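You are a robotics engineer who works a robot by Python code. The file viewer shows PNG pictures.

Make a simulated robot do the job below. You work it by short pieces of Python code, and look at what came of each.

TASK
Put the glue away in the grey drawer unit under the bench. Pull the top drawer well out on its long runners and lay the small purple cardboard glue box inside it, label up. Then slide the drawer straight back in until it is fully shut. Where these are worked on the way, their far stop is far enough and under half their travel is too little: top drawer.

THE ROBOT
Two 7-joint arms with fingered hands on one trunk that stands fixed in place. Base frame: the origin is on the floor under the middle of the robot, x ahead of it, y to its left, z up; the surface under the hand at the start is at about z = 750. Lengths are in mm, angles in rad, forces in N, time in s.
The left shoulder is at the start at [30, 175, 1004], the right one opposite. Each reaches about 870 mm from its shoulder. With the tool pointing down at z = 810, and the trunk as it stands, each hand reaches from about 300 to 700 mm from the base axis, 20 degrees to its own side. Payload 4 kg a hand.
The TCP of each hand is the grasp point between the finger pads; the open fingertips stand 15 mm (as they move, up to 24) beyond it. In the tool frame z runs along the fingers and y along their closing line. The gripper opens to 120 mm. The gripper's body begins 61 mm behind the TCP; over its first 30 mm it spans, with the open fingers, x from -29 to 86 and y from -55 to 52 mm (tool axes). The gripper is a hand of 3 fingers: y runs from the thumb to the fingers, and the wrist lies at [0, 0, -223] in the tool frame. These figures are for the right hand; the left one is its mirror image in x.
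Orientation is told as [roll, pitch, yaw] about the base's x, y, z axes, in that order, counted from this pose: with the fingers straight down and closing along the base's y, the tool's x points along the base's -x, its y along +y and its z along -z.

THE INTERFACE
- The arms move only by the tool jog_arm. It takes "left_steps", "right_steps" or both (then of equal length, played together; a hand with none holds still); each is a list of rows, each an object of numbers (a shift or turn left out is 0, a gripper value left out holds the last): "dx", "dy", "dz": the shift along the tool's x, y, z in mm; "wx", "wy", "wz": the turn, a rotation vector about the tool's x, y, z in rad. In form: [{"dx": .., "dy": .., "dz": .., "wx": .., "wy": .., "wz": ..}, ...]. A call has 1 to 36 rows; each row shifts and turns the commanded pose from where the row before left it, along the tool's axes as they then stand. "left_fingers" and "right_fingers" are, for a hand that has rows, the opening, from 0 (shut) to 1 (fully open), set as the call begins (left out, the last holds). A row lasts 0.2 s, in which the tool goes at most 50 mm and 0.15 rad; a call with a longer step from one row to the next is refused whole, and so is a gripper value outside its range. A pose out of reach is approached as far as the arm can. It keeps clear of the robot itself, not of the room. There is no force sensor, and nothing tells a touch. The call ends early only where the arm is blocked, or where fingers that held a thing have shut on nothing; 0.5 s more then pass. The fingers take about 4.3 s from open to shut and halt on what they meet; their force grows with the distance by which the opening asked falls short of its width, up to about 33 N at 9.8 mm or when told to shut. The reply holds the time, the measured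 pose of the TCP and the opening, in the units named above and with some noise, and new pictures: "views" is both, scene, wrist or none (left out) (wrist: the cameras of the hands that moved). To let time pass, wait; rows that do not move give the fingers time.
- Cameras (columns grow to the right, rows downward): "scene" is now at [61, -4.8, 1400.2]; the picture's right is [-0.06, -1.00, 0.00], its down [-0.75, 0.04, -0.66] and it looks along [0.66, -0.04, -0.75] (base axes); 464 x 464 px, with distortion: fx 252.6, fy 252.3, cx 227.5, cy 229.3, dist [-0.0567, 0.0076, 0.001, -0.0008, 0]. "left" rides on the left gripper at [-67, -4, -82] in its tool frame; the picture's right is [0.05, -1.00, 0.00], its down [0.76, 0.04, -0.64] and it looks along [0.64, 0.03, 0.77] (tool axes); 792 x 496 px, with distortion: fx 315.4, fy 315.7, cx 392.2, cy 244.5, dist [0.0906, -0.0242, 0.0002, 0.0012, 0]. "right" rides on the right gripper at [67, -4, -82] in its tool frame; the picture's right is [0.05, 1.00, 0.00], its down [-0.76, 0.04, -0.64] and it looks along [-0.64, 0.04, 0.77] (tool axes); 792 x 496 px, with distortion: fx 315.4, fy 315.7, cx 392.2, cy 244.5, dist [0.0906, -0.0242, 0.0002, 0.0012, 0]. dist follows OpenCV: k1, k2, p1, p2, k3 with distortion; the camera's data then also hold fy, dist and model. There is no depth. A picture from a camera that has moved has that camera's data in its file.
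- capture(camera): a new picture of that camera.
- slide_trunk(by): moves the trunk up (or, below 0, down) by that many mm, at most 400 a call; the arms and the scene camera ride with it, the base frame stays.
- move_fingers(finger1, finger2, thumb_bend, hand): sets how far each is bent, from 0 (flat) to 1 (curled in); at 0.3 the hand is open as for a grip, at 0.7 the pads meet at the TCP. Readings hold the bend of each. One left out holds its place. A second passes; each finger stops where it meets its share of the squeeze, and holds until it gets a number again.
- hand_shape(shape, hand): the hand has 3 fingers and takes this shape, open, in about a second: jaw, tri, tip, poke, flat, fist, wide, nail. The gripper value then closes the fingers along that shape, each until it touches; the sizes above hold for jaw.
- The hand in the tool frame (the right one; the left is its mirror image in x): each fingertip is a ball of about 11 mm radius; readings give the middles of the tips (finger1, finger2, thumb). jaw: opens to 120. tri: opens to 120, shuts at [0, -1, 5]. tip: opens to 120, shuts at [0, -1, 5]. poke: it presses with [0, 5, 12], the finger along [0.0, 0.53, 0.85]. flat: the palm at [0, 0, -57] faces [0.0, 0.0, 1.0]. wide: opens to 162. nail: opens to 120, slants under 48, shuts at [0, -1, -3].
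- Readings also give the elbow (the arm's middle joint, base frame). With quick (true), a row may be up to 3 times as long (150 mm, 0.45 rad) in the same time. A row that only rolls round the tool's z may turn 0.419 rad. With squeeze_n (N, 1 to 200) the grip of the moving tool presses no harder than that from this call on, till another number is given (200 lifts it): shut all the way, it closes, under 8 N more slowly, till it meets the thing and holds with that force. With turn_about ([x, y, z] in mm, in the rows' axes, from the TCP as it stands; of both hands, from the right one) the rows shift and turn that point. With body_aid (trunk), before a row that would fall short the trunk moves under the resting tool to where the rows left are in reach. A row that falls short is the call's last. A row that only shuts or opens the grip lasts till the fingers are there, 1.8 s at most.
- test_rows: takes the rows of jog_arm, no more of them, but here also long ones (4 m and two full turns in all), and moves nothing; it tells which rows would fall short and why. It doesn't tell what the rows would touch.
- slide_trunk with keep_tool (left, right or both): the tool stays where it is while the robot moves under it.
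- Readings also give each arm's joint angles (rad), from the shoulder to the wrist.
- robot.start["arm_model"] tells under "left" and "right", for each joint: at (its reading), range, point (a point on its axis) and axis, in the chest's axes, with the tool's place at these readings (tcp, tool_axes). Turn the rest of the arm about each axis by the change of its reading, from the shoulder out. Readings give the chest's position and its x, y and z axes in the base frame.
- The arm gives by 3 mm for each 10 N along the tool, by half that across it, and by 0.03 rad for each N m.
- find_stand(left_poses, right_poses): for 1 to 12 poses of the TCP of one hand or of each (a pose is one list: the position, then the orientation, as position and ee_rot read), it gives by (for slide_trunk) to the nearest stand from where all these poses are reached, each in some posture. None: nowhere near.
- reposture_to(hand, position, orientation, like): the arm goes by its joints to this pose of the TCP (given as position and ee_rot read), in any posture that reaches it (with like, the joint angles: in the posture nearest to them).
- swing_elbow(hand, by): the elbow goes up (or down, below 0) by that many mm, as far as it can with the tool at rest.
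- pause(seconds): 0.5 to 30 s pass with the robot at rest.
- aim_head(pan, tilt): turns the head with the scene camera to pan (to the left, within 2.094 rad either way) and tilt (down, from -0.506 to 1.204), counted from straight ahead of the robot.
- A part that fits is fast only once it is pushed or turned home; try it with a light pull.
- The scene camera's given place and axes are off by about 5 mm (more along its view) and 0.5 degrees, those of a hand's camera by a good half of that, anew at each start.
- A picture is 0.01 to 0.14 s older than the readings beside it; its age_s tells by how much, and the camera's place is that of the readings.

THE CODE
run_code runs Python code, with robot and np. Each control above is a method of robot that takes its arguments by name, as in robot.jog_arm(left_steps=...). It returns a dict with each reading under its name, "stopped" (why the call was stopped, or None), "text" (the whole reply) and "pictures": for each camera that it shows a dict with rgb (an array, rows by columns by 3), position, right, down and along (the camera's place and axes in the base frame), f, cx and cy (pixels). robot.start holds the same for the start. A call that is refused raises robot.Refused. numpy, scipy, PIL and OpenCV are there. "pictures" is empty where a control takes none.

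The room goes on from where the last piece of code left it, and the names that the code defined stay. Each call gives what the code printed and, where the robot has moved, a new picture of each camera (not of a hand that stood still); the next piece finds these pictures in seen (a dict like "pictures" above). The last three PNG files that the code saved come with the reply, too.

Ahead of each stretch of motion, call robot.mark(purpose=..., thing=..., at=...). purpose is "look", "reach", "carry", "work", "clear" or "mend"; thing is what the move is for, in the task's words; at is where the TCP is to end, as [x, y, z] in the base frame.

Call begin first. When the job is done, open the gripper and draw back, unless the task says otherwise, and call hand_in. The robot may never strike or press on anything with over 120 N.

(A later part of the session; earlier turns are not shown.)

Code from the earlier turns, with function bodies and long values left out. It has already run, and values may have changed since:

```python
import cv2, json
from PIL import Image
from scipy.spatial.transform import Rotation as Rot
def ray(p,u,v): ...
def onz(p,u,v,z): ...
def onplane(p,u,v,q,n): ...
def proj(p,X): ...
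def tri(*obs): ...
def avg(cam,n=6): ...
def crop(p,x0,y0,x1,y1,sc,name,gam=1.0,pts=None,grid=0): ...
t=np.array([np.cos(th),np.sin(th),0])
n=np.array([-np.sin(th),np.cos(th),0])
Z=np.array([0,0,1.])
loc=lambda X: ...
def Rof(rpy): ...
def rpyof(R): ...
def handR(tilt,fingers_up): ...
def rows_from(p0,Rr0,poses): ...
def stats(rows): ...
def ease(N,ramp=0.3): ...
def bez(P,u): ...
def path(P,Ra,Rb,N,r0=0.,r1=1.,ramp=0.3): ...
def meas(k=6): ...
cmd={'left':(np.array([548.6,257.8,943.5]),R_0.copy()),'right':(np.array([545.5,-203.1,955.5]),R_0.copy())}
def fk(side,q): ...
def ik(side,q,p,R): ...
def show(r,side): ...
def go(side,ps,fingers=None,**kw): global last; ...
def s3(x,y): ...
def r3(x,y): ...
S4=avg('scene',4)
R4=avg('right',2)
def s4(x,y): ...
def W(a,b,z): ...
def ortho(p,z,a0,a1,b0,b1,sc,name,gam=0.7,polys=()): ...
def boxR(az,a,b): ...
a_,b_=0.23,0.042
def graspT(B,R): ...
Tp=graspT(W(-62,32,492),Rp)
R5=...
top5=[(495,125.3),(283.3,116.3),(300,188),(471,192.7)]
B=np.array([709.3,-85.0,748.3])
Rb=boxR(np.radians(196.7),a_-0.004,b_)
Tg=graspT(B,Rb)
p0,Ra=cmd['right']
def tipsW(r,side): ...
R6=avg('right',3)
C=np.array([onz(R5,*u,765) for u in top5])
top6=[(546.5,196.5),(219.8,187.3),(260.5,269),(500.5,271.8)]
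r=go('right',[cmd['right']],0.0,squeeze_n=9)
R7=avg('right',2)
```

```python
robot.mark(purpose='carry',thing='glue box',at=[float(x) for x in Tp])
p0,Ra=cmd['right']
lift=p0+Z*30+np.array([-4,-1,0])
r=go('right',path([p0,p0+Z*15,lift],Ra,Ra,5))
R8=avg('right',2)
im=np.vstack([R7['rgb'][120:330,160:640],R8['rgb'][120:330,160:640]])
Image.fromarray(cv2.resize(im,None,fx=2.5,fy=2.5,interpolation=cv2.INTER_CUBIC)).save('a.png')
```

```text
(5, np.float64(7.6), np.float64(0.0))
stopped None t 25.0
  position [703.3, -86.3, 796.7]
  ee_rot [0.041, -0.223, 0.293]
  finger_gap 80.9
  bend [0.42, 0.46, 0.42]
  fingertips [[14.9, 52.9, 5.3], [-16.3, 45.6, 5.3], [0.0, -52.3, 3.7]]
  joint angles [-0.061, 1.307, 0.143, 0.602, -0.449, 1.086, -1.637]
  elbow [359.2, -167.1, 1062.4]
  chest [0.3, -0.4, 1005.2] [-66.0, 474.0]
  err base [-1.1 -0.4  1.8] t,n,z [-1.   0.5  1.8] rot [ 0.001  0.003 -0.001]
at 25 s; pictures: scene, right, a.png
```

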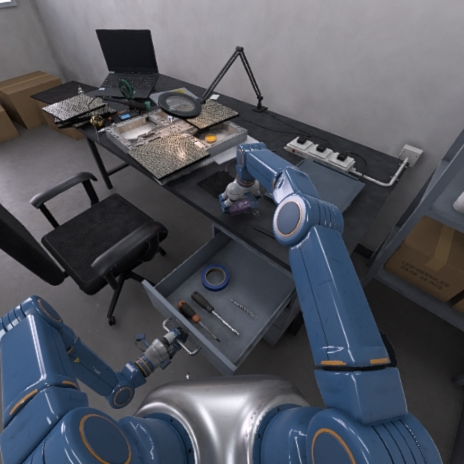

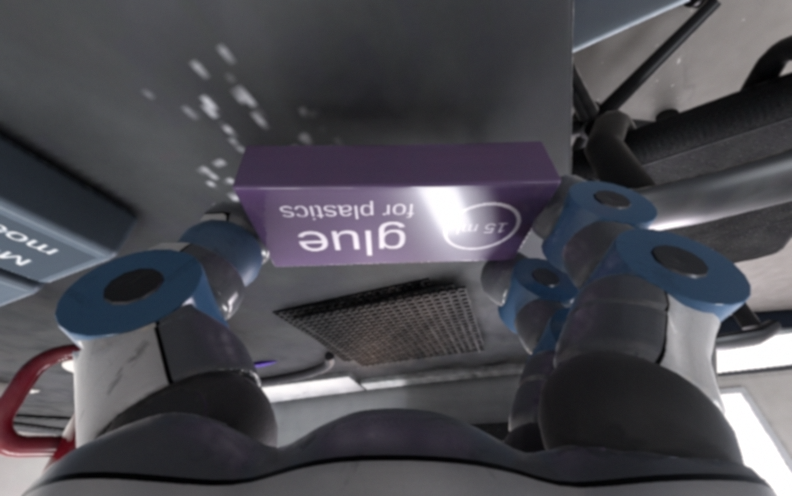

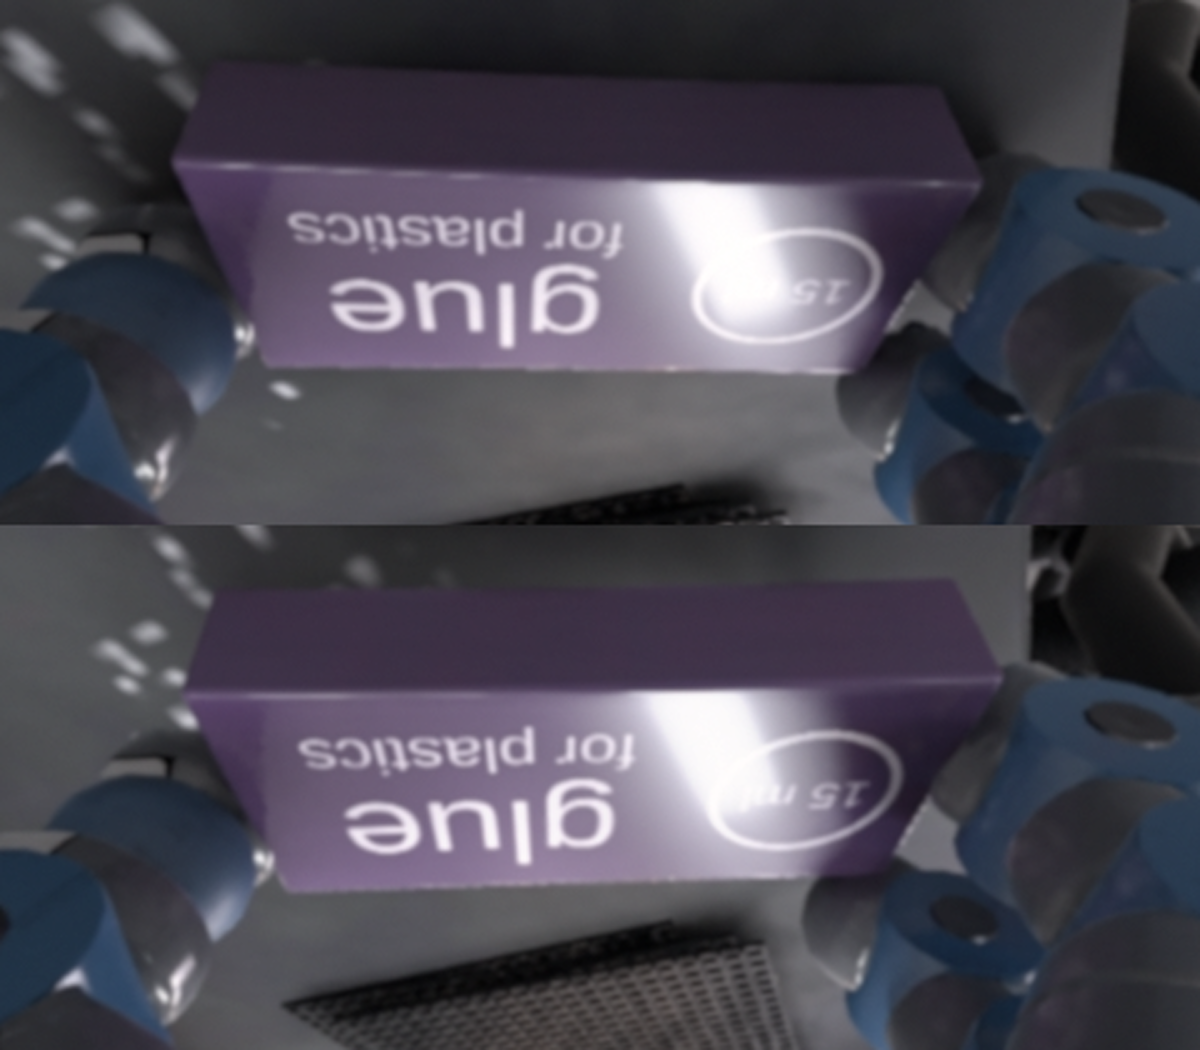

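```python
prev=R8
def drift(a,b):
    out=[]
    for (x0,y0,x1,y1) in [(225,165,330,262),(470,165,565,215)]:
        A=cv2.cvtColor(a['rgb'],cv2.COLOR_RGB2GRAY)[y0:y1,x0:x1].astype(np.float32);Bm=cv2.cvtColor(b['rgb'],cv2.COLOR_RGB2GRAY)[y0:y1,x0:x1].astype(np.float32)
        M=np.eye(2,3,dtype=np.float32)
        try: cv2.findTransformECC(A,Bm,M,cv2.MOTION_TRANSLATION);out.append(M[:,2].round(2))
        except Exception as e: out.append(None)
    return out
for i in range(2):
    r=robot.pause(seconds=0.8);R9=avg('right',2)
    print(r['time'],r['right_finger_gap'],r['right_bend'],r['right_fingertips'],drift(prev,R9));prev=R9
im=np.vstack([R8['rgb'][120:330,160:640],R9['rgb'][120:330,160:640]])
Image.fromarray(cv2.resize(im,None,fx=2.5,fy=2.5,interpolation=cv2.INTER_CUBIC)).save('a.png')
```

```text
25.8 80.5 [0.41, 0.46, 0.43] [[14.6, 53.2, 5.0], [-14.1, 45.4, 4.9], [0.0, -52.3, 3.7]] [array([-0.27, -1.1 ], dtype=float32), array([ 0.74, -5.23], dtype=float32)]
26.6 80.6 [0.41, 0.46, 0.43] [[14.6, 53.2, 5.0], [-14.1, 45.4, 4.9], [0.0, -52.3, 3.7]] [array([0.03, 0.  ], dtype=float32), array([0.02, 0.  ], dtype=float32)]
at 27 s; pictures: scene, a.png
```

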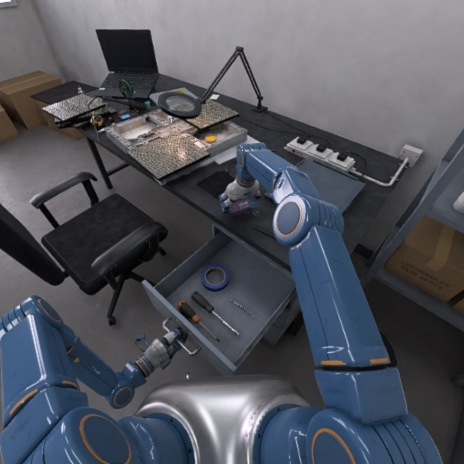

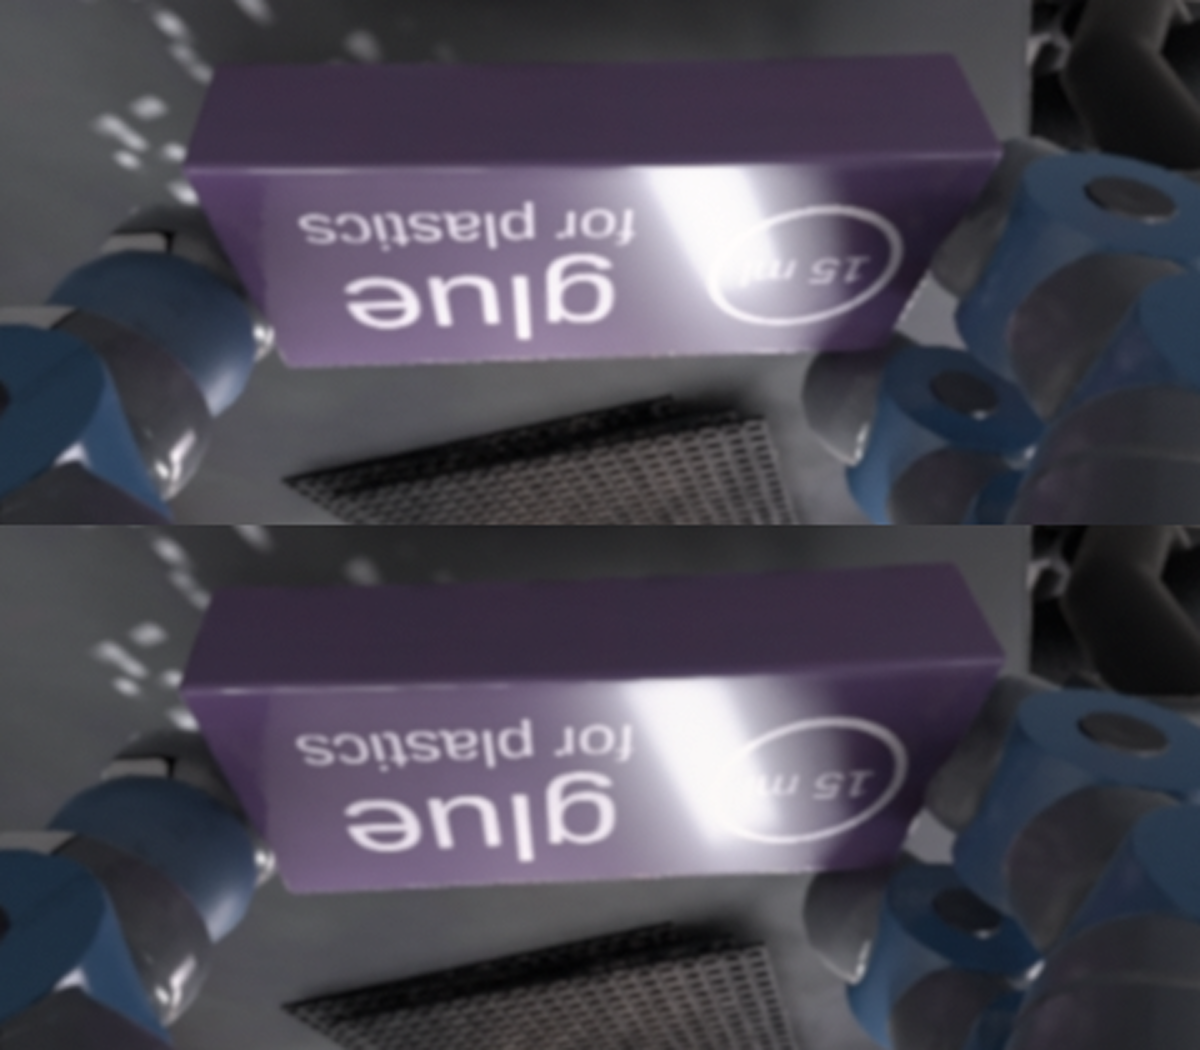

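```python
from scipy.optimize import least_squares
Lb,Wb,Hb=90.7,40.0,15.5
# box frame: x toward camera side, y toward fingers, z down; origin middle of top
MB=np.array([[Wb/2,Lb/2,0],[Wb/2,-Lb/2,0],[-Wb/2,-Lb/2,0],[-Wb/2,Lb/2,0],[Wb/2,Lb/2,Hb],[Wb/2,-Lb/2,Hb],[-Wb/2,-Lb/2,Hb],[-Wb/2,Lb/2,Hb]])
def pnp(p,uv,R0_,p0_):
    f=lambda x:(proj(p,x[:3]+MB[:len(uv)]@(Rot.from_rotvec(x[3:]).as_matrix()@R0_).T)-np.array(uv)).ravel()
    s_=least_squares(f,np.r_[p0_,0,0,0]);return s_.x[:3],Rot.from_rotvec(s_.x[3:]).as_matrix()@R0_,np.abs(s_.fun).max()
def c25(x,y): return (160+(x+.5)/2.5-.5,120+((y%525)+.5)/2.5-.5)
Rbox0=boxR(np.radians(196.7),0,0)
uv7=[c25(*a) for a in [(981,184),(172,162),(266,367),(859,373),(938,87),(212,61)]]
uv9=[c25(*a) for a in [(1005,660),(181,690),(291,891),(888,869),(955,562),(214,588)]]
for p,uv,g in((R7,uv7,[709,-85,766]),(R9,uv9,[704,-86,792])):
    pb,Rx,e=pnp(p,uv,Rbox0,g);print(pb,Rot.from_matrix(Rbox0.T@Rx).as_rotvec(),e)
print('tips in box frame',(tipsW(r,'right')-pb)@Rx)
crop(R9,170,170,320,300,7,'a.png',0.6,grid=20,pts=proj(R9,tipsW(r,'right')))
crop(R9,460,150,630,320,6,'b.png',0.6,grid=20,pts=proj(R9,tipsW(r,'right')))
```

```text
[707.131 -83.71  766.337] [ 0.009 -0.011  0.008] 3.372657666986811
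[700.071 -84.659 792.287] [ 0.025 -0.005 -0.063] 3.992969071635855
tips in box frame [[  7.882  51.463   0.528]
 [-19.654  41.82   -5.245]
 [ -0.563 -54.687   2.967]]
at 27 s; pictures: a.png, b.png
```

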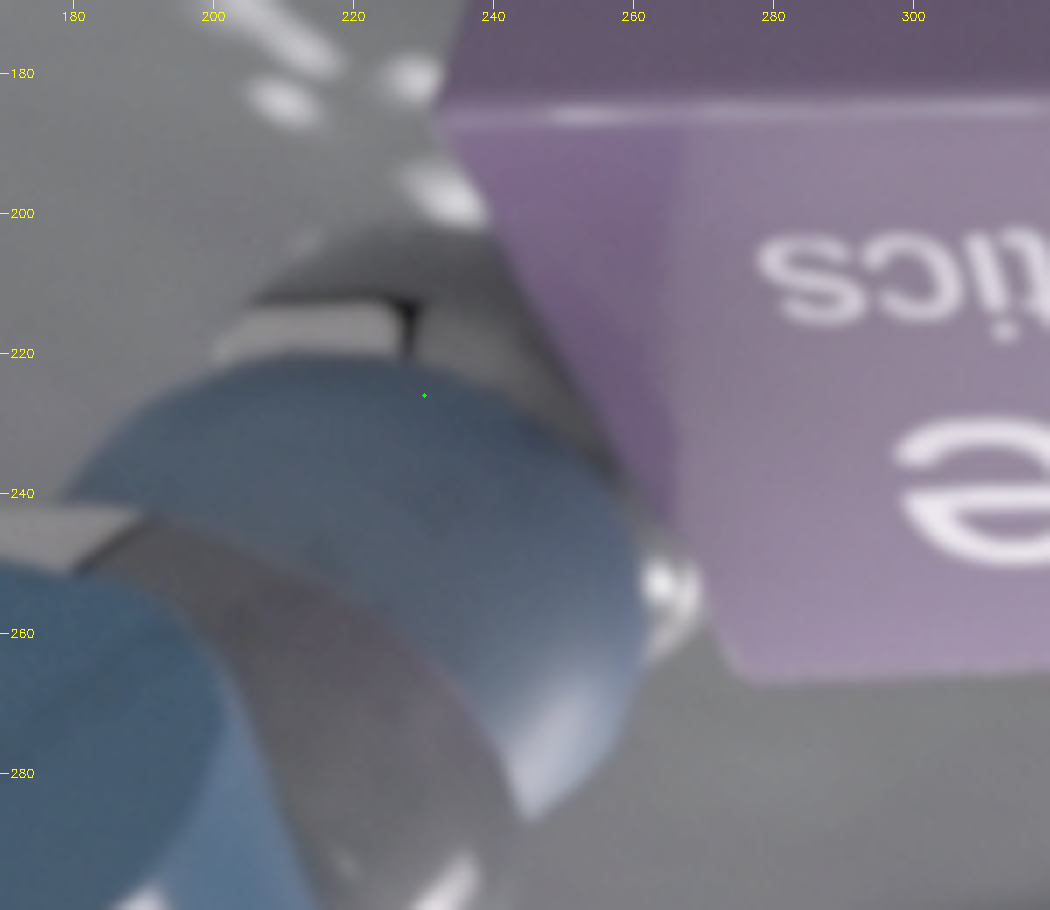

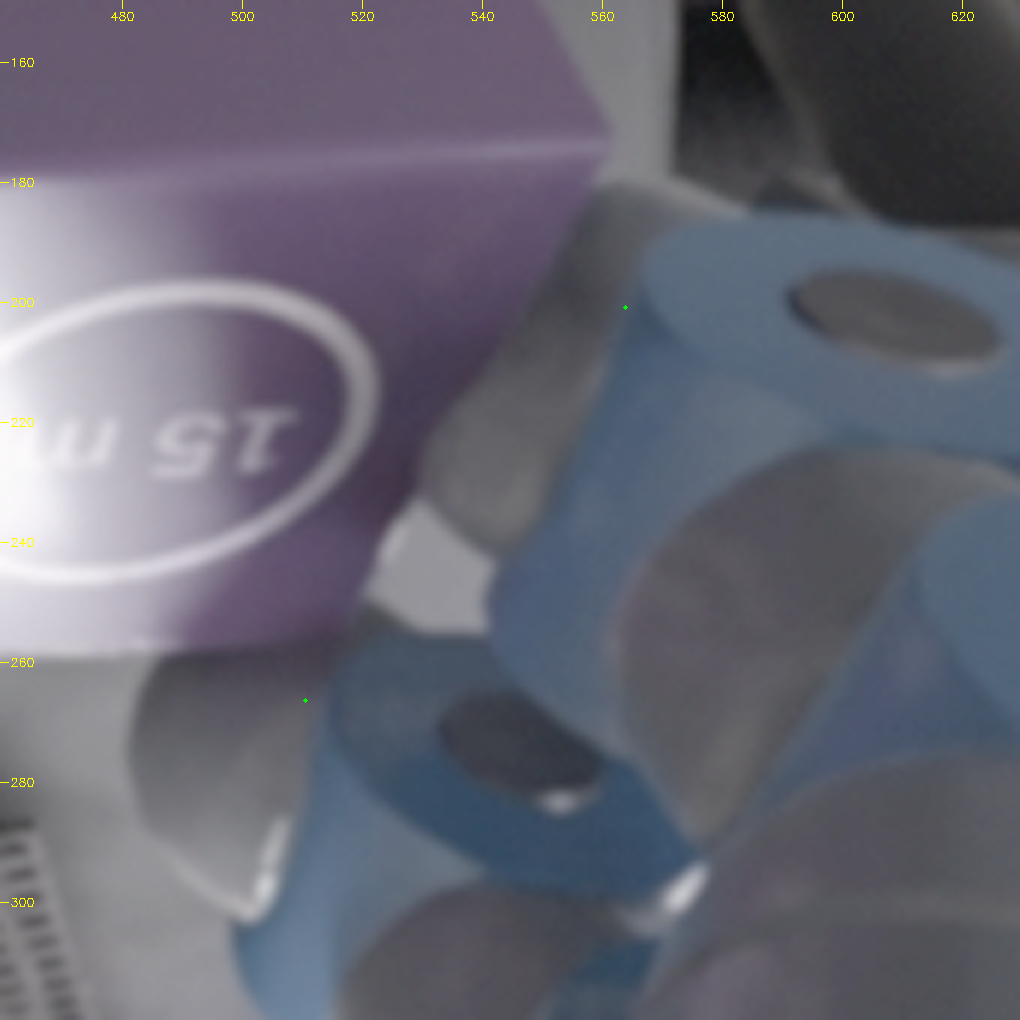

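```python
Rx=Rbox0@Rot.from_rotvec([0.02,0.0,-0.068]).as_matrix()
pc,Rc=cmd['right']
pm=np.array([703.5,-86.0,796.5])
relR=Rx.T@Rc; relp=Rx.T@(pm-pb)
Rtar=boxR(np.radians(136),0,0)
Rp=Rtar@relR
def placeT(a,b,zf): return W(a,b,zf+Hb)+Rtar@relp
Tp=placeT(-62,30,492)
prep=Tp+Z*55+n*12
ps=path([pc,W(70,30,845),W(-62,115,810),prep],Rc,Rp,26,0.05,0.8,ramp=0.35)
for i,(p,R) in enumerate(ps):
    Rb_=R@relR.T;cb=p-Rb_@relp;K=np.array([loc(x) for x in cb+MB@Rb_.T])
    hp=np.array([loc(p+R@np.array(x)) for x in [(sx,sy,sz) for sx in(-35,35) for sy in(-80,80) for sz in(0,-40,-80,-110)]+[(-55,0,-100),(-50,40,-223),(-50,-40,-223),(-45,0,-160),(90,0,-80)]])
    dist=lambda Q:np.min(np.hypot(np.maximum(Q[:,1]+29,0),np.maximum(np.maximum(Q[:,2]-750,650-Q[:,2]),0)))
    if i%2: print(i,loc(p),round(dist(K)),round(dist(hp)),hp[:,0].min())
tr=robot.test_rows(right_steps=rows_from(pc,Rc,ps+[(Tp-Z*5,Rp)]));print(tr['text'])
```

```text
1 [100.6 -89.2 797.6] 27 36 5.8
3 [ 94.  -69.4 804.4] 34 43 0.5
5 [ 80.4 -39.6 811.9] 43 50 -16.7
7 [ 58.5  -4.8 814.4] 45 53 -42.6
9 [ 30.2  28.  806.2] 40 57 -73.0
11 [  0.7  52.2 784.1] 46 40 -102.1
13 [-24.5  65.  750.2] 62 35 -124.5
15 [-42.7  67.7 709.9] 70 49 -137.4
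17 [-54.4  63.7 667.5] 72 56 -141.7
19 [-60.8  55.9 627.4] 72 49 -148.0
21 [-63.6  47.6 594.9] 83 46 -150.7
23 [-64.4  41.4 573.9] 96 40 -151.5
25 [-64.5  39.2 566.7] 101 37 -151.6
every row is in reach
right fingertips at the last pose, as now bent (base frame): [[528.0, -70.0, 502.0], [542.0, -96.0, 508.0], [460.0, -152.0, 500.0]]
at 27 s; pictures: scene
```

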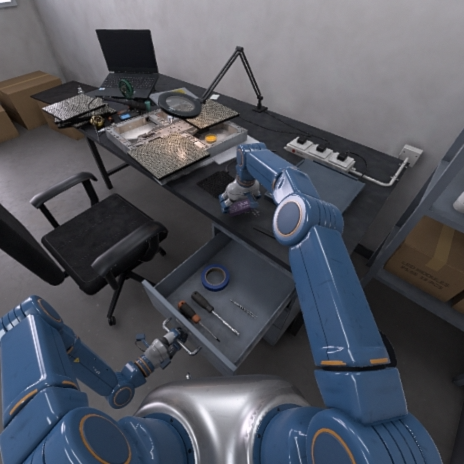

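```python
robot.mark(purpose='carry',thing='glue box',at=[float(x) for x in Tp])
r=go('right',ps)
R10=avg('right',3);S10=avg('scene',3)
print(drift(R9,R10),'elbow',loc(np.array(r['right_elbow'])),'left',r['left_position'])
crop(R10,0,0,792,496,1.6,'a.png',0.8,grid=50)
crop(S10,110,190,350,410,5,'b.png',0.7,grid=20)
```

```text
(26, np.float64(22.2), np.float64(0.077))
stopped None t 32.1
  position [489.9, -105.9, 566.8]
  ee_rot [0.057, -0.225, -0.837]
  finger_gap 80.4
  bend [0.41, 0.46, 0.43]
  fingertips [[15.6, 54.1, 5.4], [-15.4, 46.4, 5.1], [0.0, -52.3, 3.7]]
  joint angles [-0.445, 1.398, -0.499, 1.679, -0.337, 0.066, -0.082]
  elbow [338.0, -65.1, 1073.0]
  chest [0.2, -0.3, 1005.2] [-66.0, 474.0]
  err base [-0.7  1.7  0.1] t,n,z [0.7 1.7 0.1] rot [ 0.005  0.    -0.003]
[array([0.61, 0.18], dtype=float32), array([0.02, 0.52], dtype=float32)] elbow [-142.8  176.9 1073. ] left [344.5, 126.4, 577.6]
at 32 s; pictures: scene, right, a.png, b.png
```

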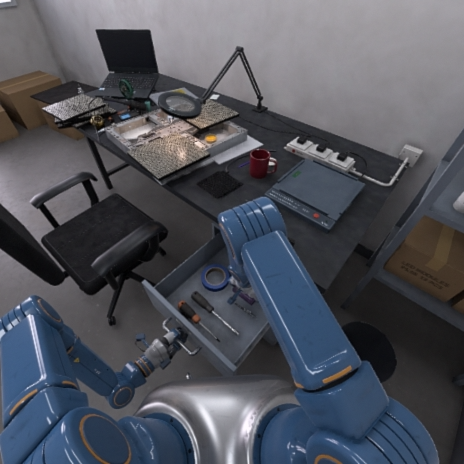

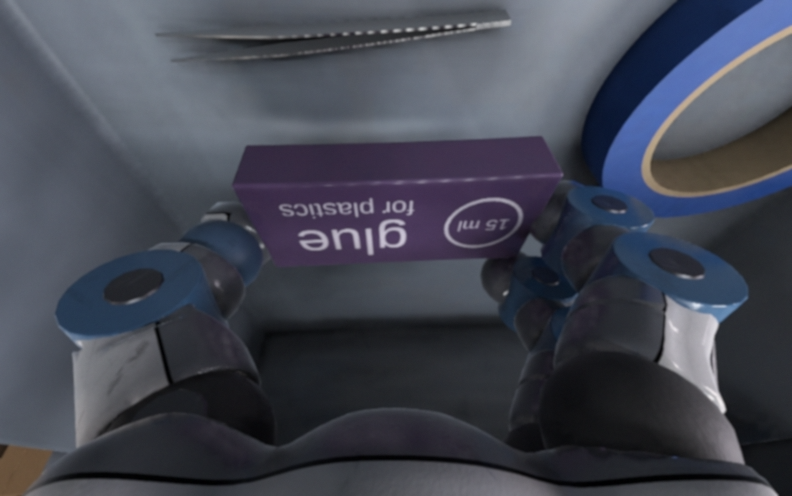

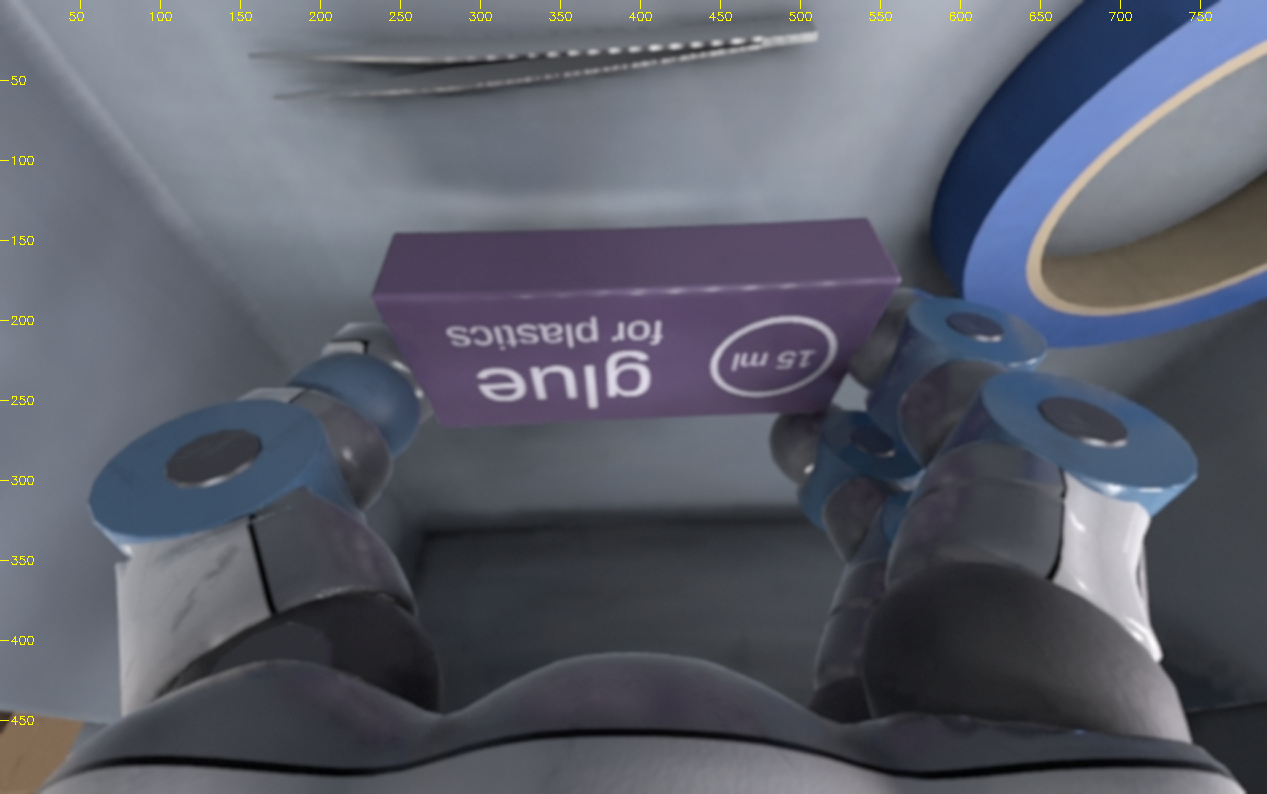

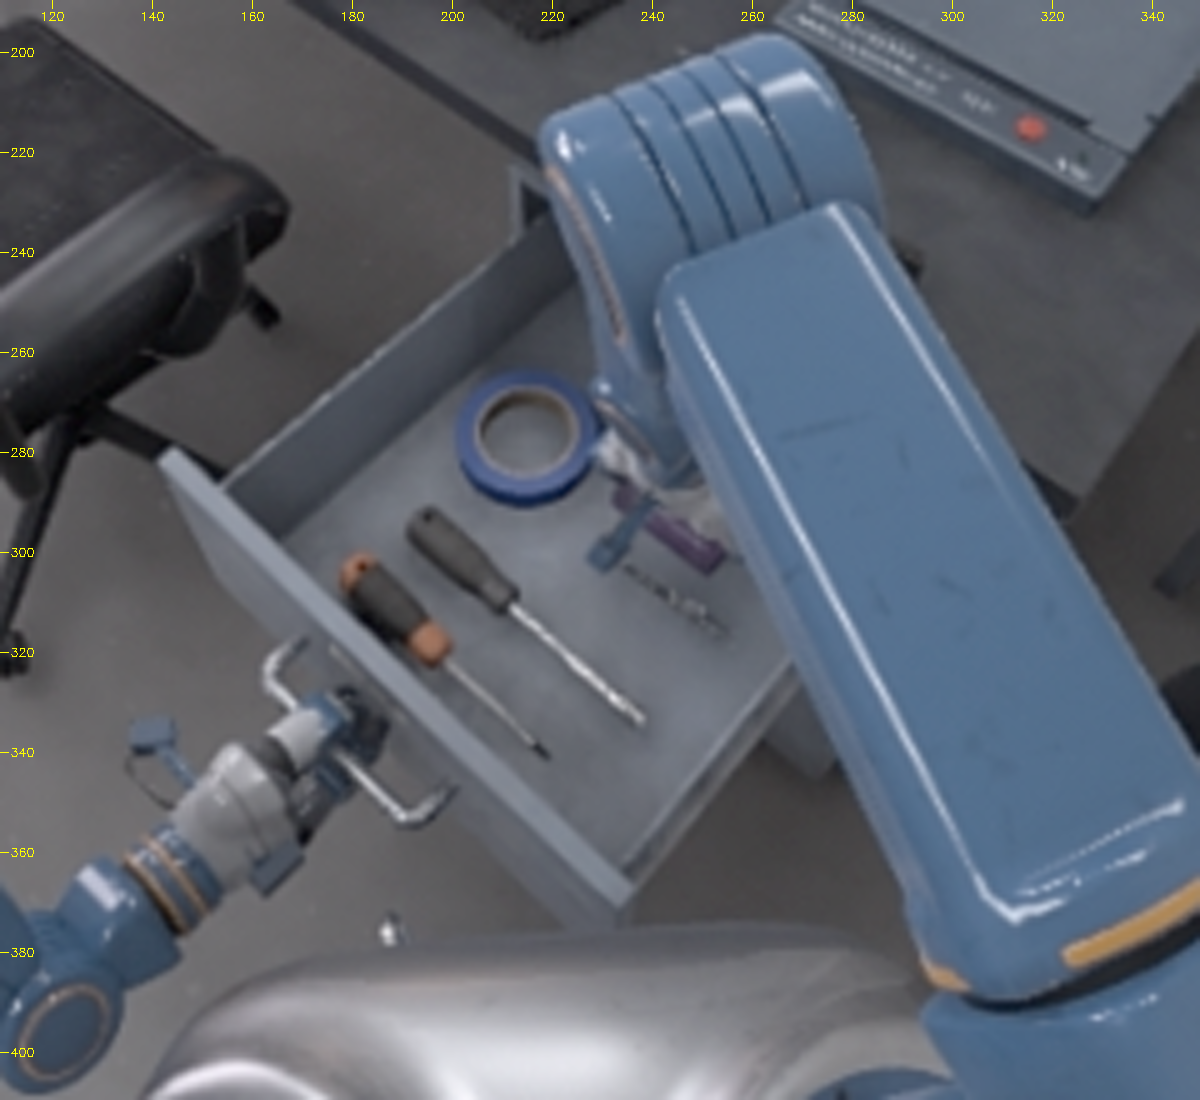

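```python
print('tweezer end',[loc(tri((R10,510,23),(S4,*s4(601,547)))[0]),tri((R10,510,23),(S4,*s4(601,547)))[1]])
print('tweezer tip',[loc(tri((R10,164,47),(S4,*s4(741,638)))[0]),tri((R10,164,47),(S4,*s4(741,638)))[1]])
def c16(x,y): return ((x+.5)/1.6-.5,(y+.5)/1.6-.5)
core10=[c16(*a) for a in [(1262,42),(1150,108),(1075,175),(1035,230),(1026,268),(1045,303),(1095,316),(1170,306),(1262,268)]]
core4=[r3(*a) for a in [(500,145),(450,160),(405,200),(378,270),(390,315),(440,338),(500,315),(545,265),(562,210),(548,165)]]
bot10=[c16(*a) for a in [(1085,2),(1020,60),(965,130),(938,185),(931,230)]]
def res(x,obs): return np.concatenate([[np.linalg.norm(onz(p,u,v,x[2])[:2]-x[:2])-x[3] for u,v in uv] for p,uv in obs])
s_=least_squares(res,np.r_[W(90,55,514),40],args=([(R10,core10),(R4,core4)],));print('core',loc(s_.x[:3]),s_.x[3],s_.fun.round(1))
for z in (488,490,492,494,496,498):
    print(z,[round(np.linalg.norm(onz(R10,u,v,z)[:2]-s_.x[:2]),1) for u,v in bot10], loc(onz(R10,100,118,z)),loc(onz(R10,400,328,z)),loc(onz(R10,172,61,z)),loc(onz(R10,400,42,z)))
top10=[c16(*a) for a in [(1190,2),(1080,90),(1000,185),(966,260),(1060,349),(1180,322)]]
print([round(np.linalg.norm(onz(R10,u,v,s_.x[2])[:2]-s_.x[:2]),1) for u,v in top10])
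```

```text
tweezer end [array([ 23.4,  40.1, 381.2]), [2.2, 2.2]]
tweezer tip [array([-139.4,   73. ,  504.9]), [0.5, 0.5]]
core [ 88.9  51.7 517.6] 42.30458737731762 [-1.1  1.2  1.9  2.3  1.9  1.7  2.   1.8 -2.1 -1.2 -2.6 -3.2 -2.7 -1.6
 -0.3 -0.2  0.5  1.2  0.6]
488 [np.float64(52.4), np.float64(54.0), np.float64(55.2), np.float64(56.2), np.float64(57.4)] [-192.5   35.3  488. ] [ -45.9 -226.4  488. ] [-148.9   60.5  488. ] [-57.5  69.1 488. ]
490 [np.float64(54.1), np.float64(55.7), np.float64(56.6), np.float64(57.3), np.float64(57.9)] [-190.8   36.5  490. ] [ -46.2 -221.4  490. ] [-147.7   61.4  490. ] [-57.6  69.9 490. ]
492 [np.float64(55.7), np.float64(57.3), np.float64(58.1), np.float64(58.4), np.float64(58.5)] [-189.    37.8  492. ] [ -46.5 -216.5  492. ] [-146.6   62.3  492. ] [-57.8  70.7 492. ]
494 [np.float64(57.4), np.float64(59.0), np.float64(59.5), np.float64(59.5), np.float64(59.1)] [-187.3   39.   494. ] [ -46.8 -211.6  494. ] [-145.5   63.2  494. ] [-57.9  71.4 494. ]
496 [np.float64(59.1), np.float64(60.6), np.float64(61.0), np.float64(60.7), np.float64(59.8)] [-185.5   40.3  496. ] [ -47.1 -206.7  496. ] [-144.3   64.1  496. ] [-58.1  72.2 496. ]
498 [np.float64(60.8), np.float64(62.3), np.float64(62.5), np.float64(61.9), np.float64(60.6)] [-183.8   41.5  498. ] [ -47.4 -201.7  498. ] [-143.2   65.   498. ] [-58.2  73.  498. ]
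[np.float64(60.7), np.float64(61.4), np.float64(60.3), np.float64(59.3), np.float64(59.7), np.float64(54.7)]
at 32 s; pictures: none, as the robot has not moved
```

```python
Tp=placeT(-68,29,494.5)
robot.mark(purpose='carry',thing='glue box',at=[float(x) for x in Tp])
p0,Ra=cmd['right']
r=go('right',path([p0,Tp+Z*25,Tp],Ra,Rp,7,ramp=0.5))
R11=avg('right',3)
print(drift(R10,R11),tipsW(r,'right'))
crop(R11,0,0,792,496,1.6,'a.png',0.8,grid=50)
```

```text
(7, np.float64(12.2), np.float64(0.0))
stopped None t 33.9
  position [495.6, -122.2, 514.2]
  ee_rot [0.055, -0.225, -0.837]
  finger_gap 80.5
  bend [0.41, 0.46, 0.43]
  fingertips [[15.6, 54.1, 5.4], [-15.4, 46.4, 5.1], [0.0, -52.3, 3.7]]
  joint angles [-0.36, 1.531, -0.499, 1.541, -0.342, 0.047, -0.091]
  elbow [346.7, -73.2, 1022.5]
  chest [0.1, -0.3, 1005.2] [-66.0, 474.0]
  err base [ 0.1 -1.1  0. ] t,n,z [-0.7 -0.9  0. ] rot [ 0.007  0.    -0.003]
[array([-0.19, -0.02], dtype=float32), array([0.11, 0.13], dtype=float32)] [[ 526.114  -74.933  508.363]
 [ 540.648 -102.555  515.158]
 [ 457.951 -158.124  507.796]]
at 34 s; pictures: scene, right, a.png
```

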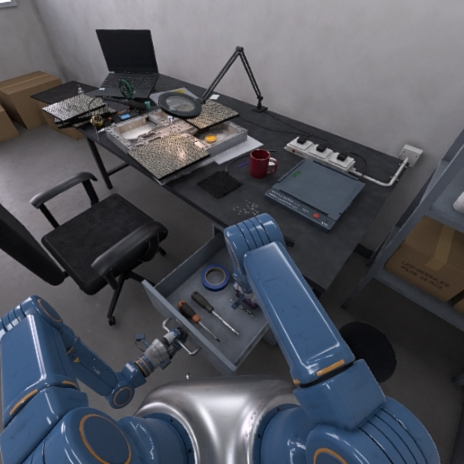

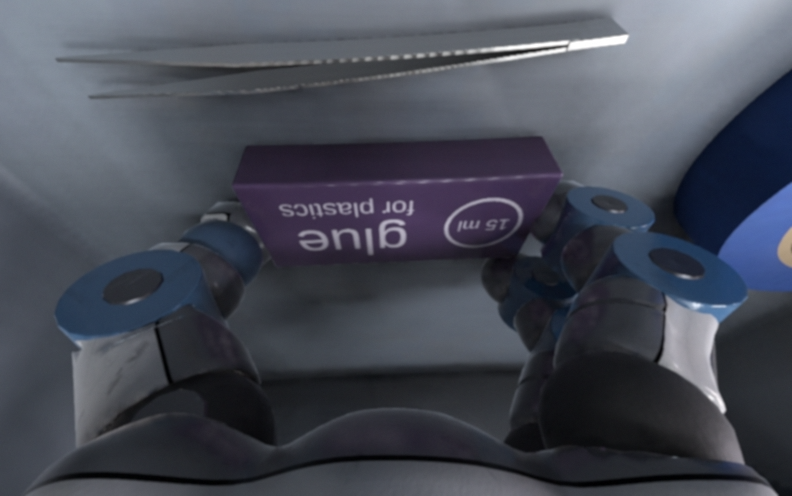

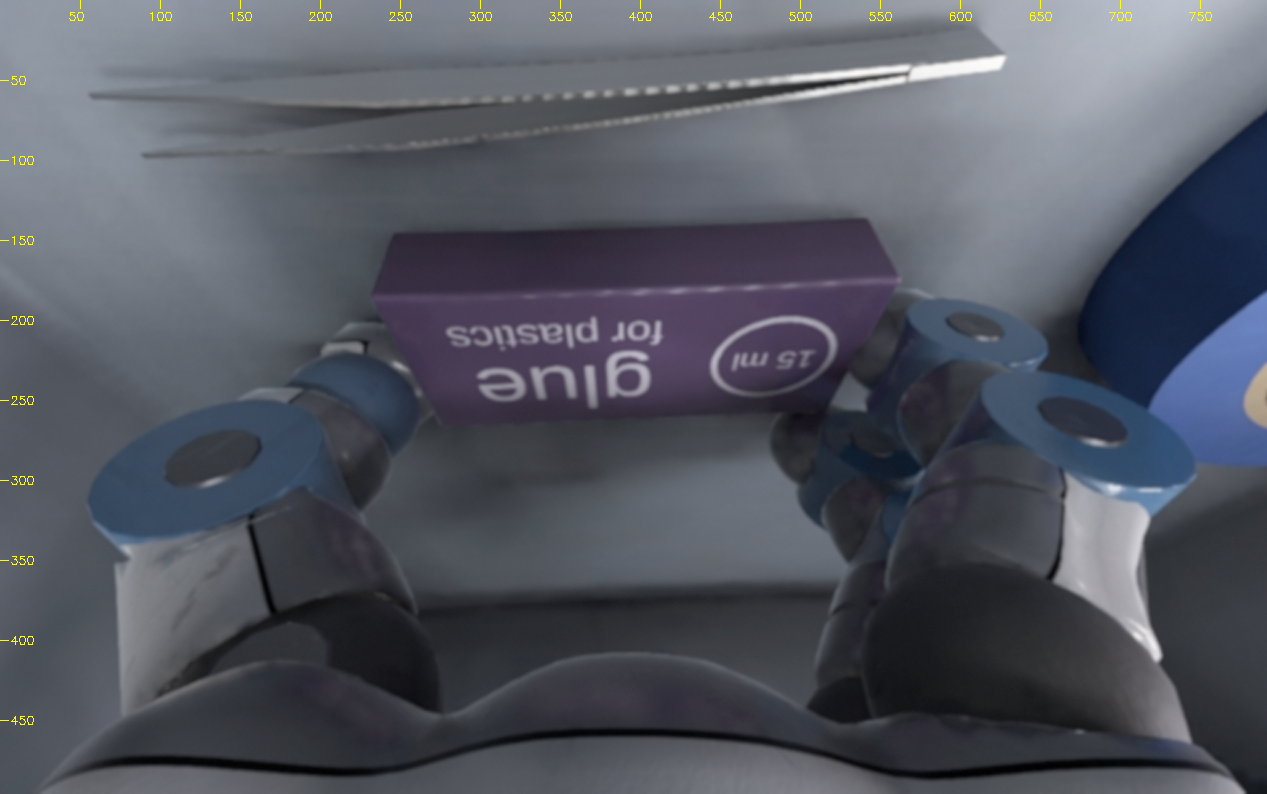

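```python
for a,b in [((510.5,23),(627.5,39)),((155.5,34.3),(56.5,59.3)),((171.5,61),(88.5,97)),((502,10),(607,17.5))]:
    X,e=tri((R10,*a),(R11,*b));print(loc(X),e)
for z in (480,484,488,492): print(z,loc(onz(R10,400,328,z)),loc(onz(R11,400,374,z)))
uv11=[c16(*a) for a in [(901,279),(372,295),(443,427),(826,412),(867,217),(394,233)]]
pb11,Rx11,e=pnp(R11,uv11,Rtar,W(-68,29,510));print([loc(x) for x in pb11+MB@Rx11.T],e)
crop(R10,440,0,540,50,10,'a.png',0.8,grid=10)
crop(R11,540,0,660,70,9,'b.png',0.8,grid=10)
```

```text
[-20.8  80.9 503.5] [0.6, 0.6]
[-144.2   74.   497.8] [0.5, 0.5]
[-143.6   65.5  497.9] [0.5, 0.5]
[-22.   81.9 495. ] [0.6, 0.6]
480 [ -44.6 -246.   480. ] [ -54.4 -263.2  480. ]
484 [ -45.3 -236.2  484. ] [ -55.2 -247.9  484. ]
488 [ -45.9 -226.4  488. ] [ -56.  -232.7  488. ]
492 [ -46.5 -216.5  492. ] [ -56.8 -217.5  492. ]
[array([-22.8,  51.9, 510.2]), array([-113.5,   50.5,  510.9]), array([-112.9,   10.5,  511.6]), array([-22.2,  11.9, 510.9]), array([-22.9,  51.6, 494.7]), array([-113.6,   50.2,  495.4]), array([-113. ,   10.2,  496.1]), array([-22.3,  11.7, 495.4])] 3.4960089727534296
at 34 s; pictures: a.png, b.png
```

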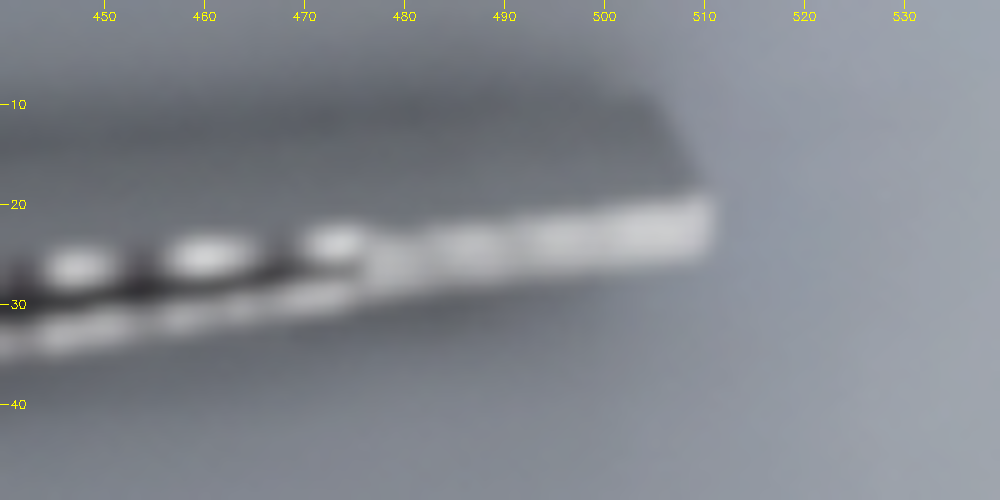

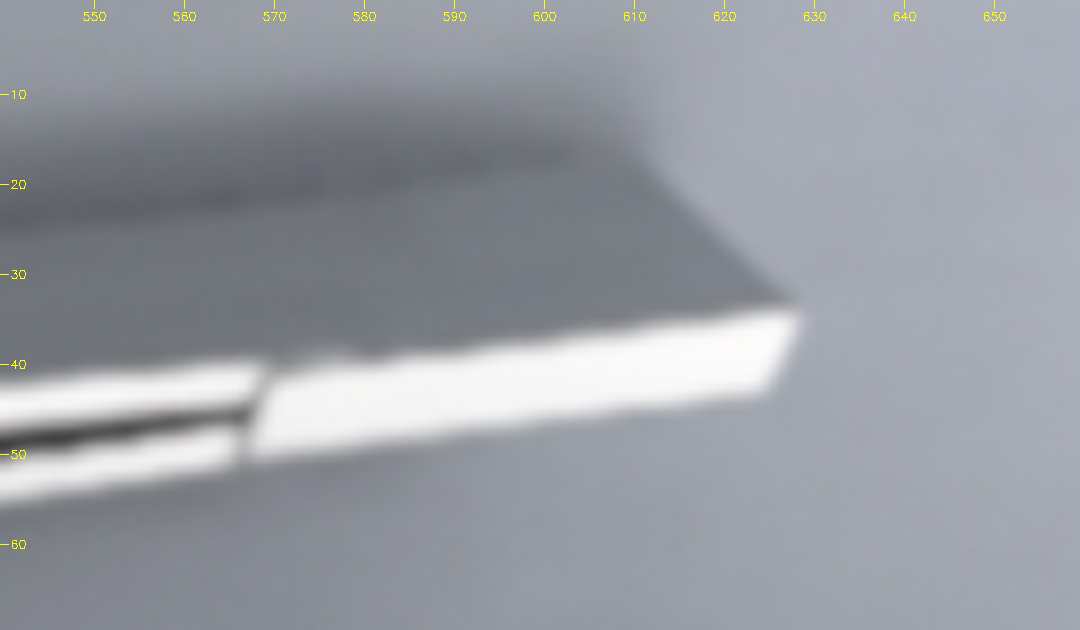

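```python
Tp=Tp-Z*2.5
robot.mark(purpose='carry',thing='glue box',at=[float(x) for x in Tp])
r=go('right',[(Tp,Rp)])
Tout=W(-110,45,900)
robot.mark(purpose='clear',thing='glue box',at=[float(x) for x in Tout])
r=go('right',[(Tp,Rp)],0.88)
R12=avg('right',2)
print(drift(R11,R12))
```

```text
(1, np.float64(2.5), np.float64(0.0))
stopped None t 34.3
  position [495.4, -122.2, 514.0]
  ee_rot [0.054, -0.228, -0.834]
  finger_gap 80.3
  bend [0.41, 0.46, 0.43]
  fingertips [[15.6, 54.1, 5.4], [-15.4, 46.4, 5.1], [0.0, -52.3, 3.7]]
  joint angles [-0.36, 1.532, -0.499, 1.539, -0.342, 0.051, -0.091]
  elbow [349.0, -70.9, 1019.8]
  chest [-0.1, -0.3, 1005.3] [-66.0, 474.0]
  err base [-0.1 -1.1  2.3] t,n,z [-0.9 -0.7  2.3] rot [ 0.007 -0.002 -0.007]
(1, np.float64(0.0), np.float64(0.0))
stopped None t 36.2
  position [494.8, -123.1, 513.0]
  ee_rot [0.06, -0.221, -0.84]
  finger_gap 106.5
  bend [0.35, 0.35, 0.34]
  fingertips [[15.3, 62.2, 5.1], [-15.5, 62.8, 5.6], [0.2, -67.5, 2.9]]
  joint angles [-0.353, 1.532, -0.497, 1.539, -0.34, 0.042, -0.089]
  elbow [350.0, -75.2, 1021.6]
  chest [0.1, -0.3, 1005.2] [-66.0, 474.0]
  err base [-0.7 -2.   1.3] t,n,z [-1.9 -0.9  1.3] rot [ 0.002  0.004 -0.   ]
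[array([7.84, 2.16], dtype=float32), array([10.14,  1.78], dtype=float32)]
at 36 s; pictures: scene, right
```

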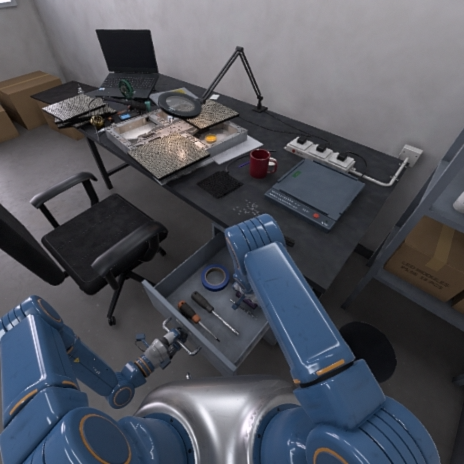

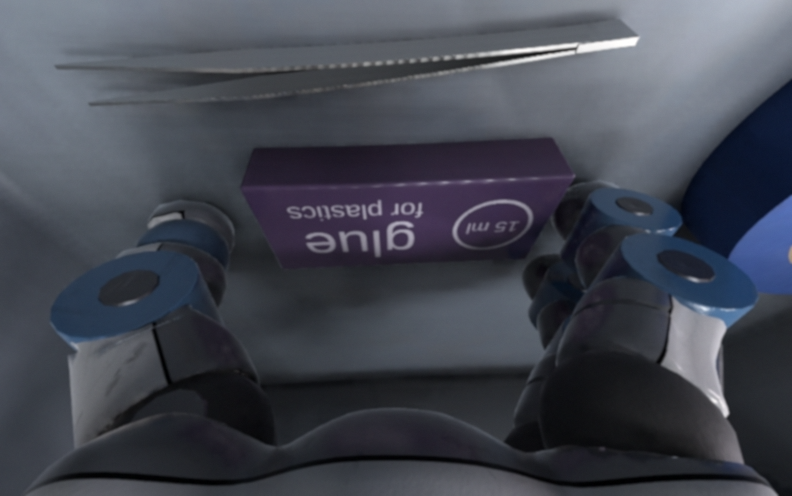

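```python
p0,Ra=cmd['right']
Tout=W(-150,50,860)
robot.mark(purpose='clear',thing='glue box',at=[float(x) for x in Tout])
p1=p0+Z*8+t*3;p2=p0+Z*24+t*4+n*3
ps=[(p1,Ra),(p2,Ra)]
P=[p2,W(-60,70,680),W(-70,85,820),Tout]
uu=np.linspace(0,1,300);pts=np.array([bez(P,u) for u in uu]);Ls=np.r_[0,np.cumsum(np.linalg.norm(np.diff(pts,axis=0),axis=1))]
v=np.array([26,34,40,42,42,42,42,38,30,18,7.]);e=np.cumsum(v)/v.sum()*Ls[-1]
ps+=[(bez(P,np.interp(x,Ls,uu)),Ra) for x in e]
print([loc(p) for p,_ in ps])
tr=robot.test_rows(right_steps=rows_from(p0,Ra,ps));print(tr['text'])
if 'every row is in reach' in tr['text']:
    r=go('right',ps,0.96)
    R13=avg('right',2);S13=avg('scene',4)
    crop(S13,110,190,350,410,5,'b.png',0.7,grid=20)
    show(r,'left')
```

```text
[array([-67.5,  26.2, 519.7]), array([-66.5,  29.2, 535.7]), array([-65.5,  36. , 560.5]), array([-64.9,  44.1, 593.1]), array([-65.2,  52.6, 631.8]), array([-67.3,  60.1, 672.6]), array([-71.8,  65.8, 713.5]), array([-79.7,  69.1, 754.1]), array([-92.7,  69.1, 793.5]), array([-110.9,   64.9,  826.1]), array([-130.5,   58.1,  847.2]), array([-144.3,   52.5,  856.9]), array([-150.,   50.,  860.])]
every row is in reach
right fingertips at the last pose, as now bent (base frame): [[459.0, -108.0, 855.0], [479.0, -130.0, 862.0], [373.0, -206.0, 853.0]]
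(13, np.float64(41.6), np.float64(0.0))
stopped None t 39.4
  position [422.2, -162.1, 859.5]
  ee_rot [0.062, -0.221, -0.841]
  finger_gap 115.8
  bend [0.32, 0.32, 0.32]
  fingertips [[15.0, 68.3, 4.9], [-14.9, 68.2, 4.4], [1.0, -70.2, 3.9]]
  joint angles [-0.747, 0.473, -0.67, 2.189, -0.459, 0.48, -0.22]
  elbow [176.1, -175.1, 1307.7]
  chest [0.1, -0.4, 1005.2] [-66.0, 474.0]
  err base [-0.1 -1.9 -0.5] t,n,z [-1.4 -1.2 -0.5] rot [0.001 0.004 0.001]
stopped None t 39.4
  position [344.4, 126.5, 577.6]
  ee_rot [-1.419, 0.002, 0.785]
  finger_gap 1.4
  bend [0.77, 0.77, 0.78]
  fingertips [[-15.0, 2.4, 2.9], [15.5, 1.9, 3.4], [-0.8, -4.2, -2.3]]
  joint angles [0.78, 1.56, -0.168, 1.876, 1.702, 1.377, -0.552]
  elbow [262.8, 387.4, 893.9]
  chest [0.1, -0.4, 1005.2] [-66.0, 474.0]
  err base [ 1.  -1.4 -0.4] t,n,z [-0.3 -1.6 -0.4] rot [-0.002 -0.003 -0.002]
at 39 s; pictures: scene, right, b.png
```

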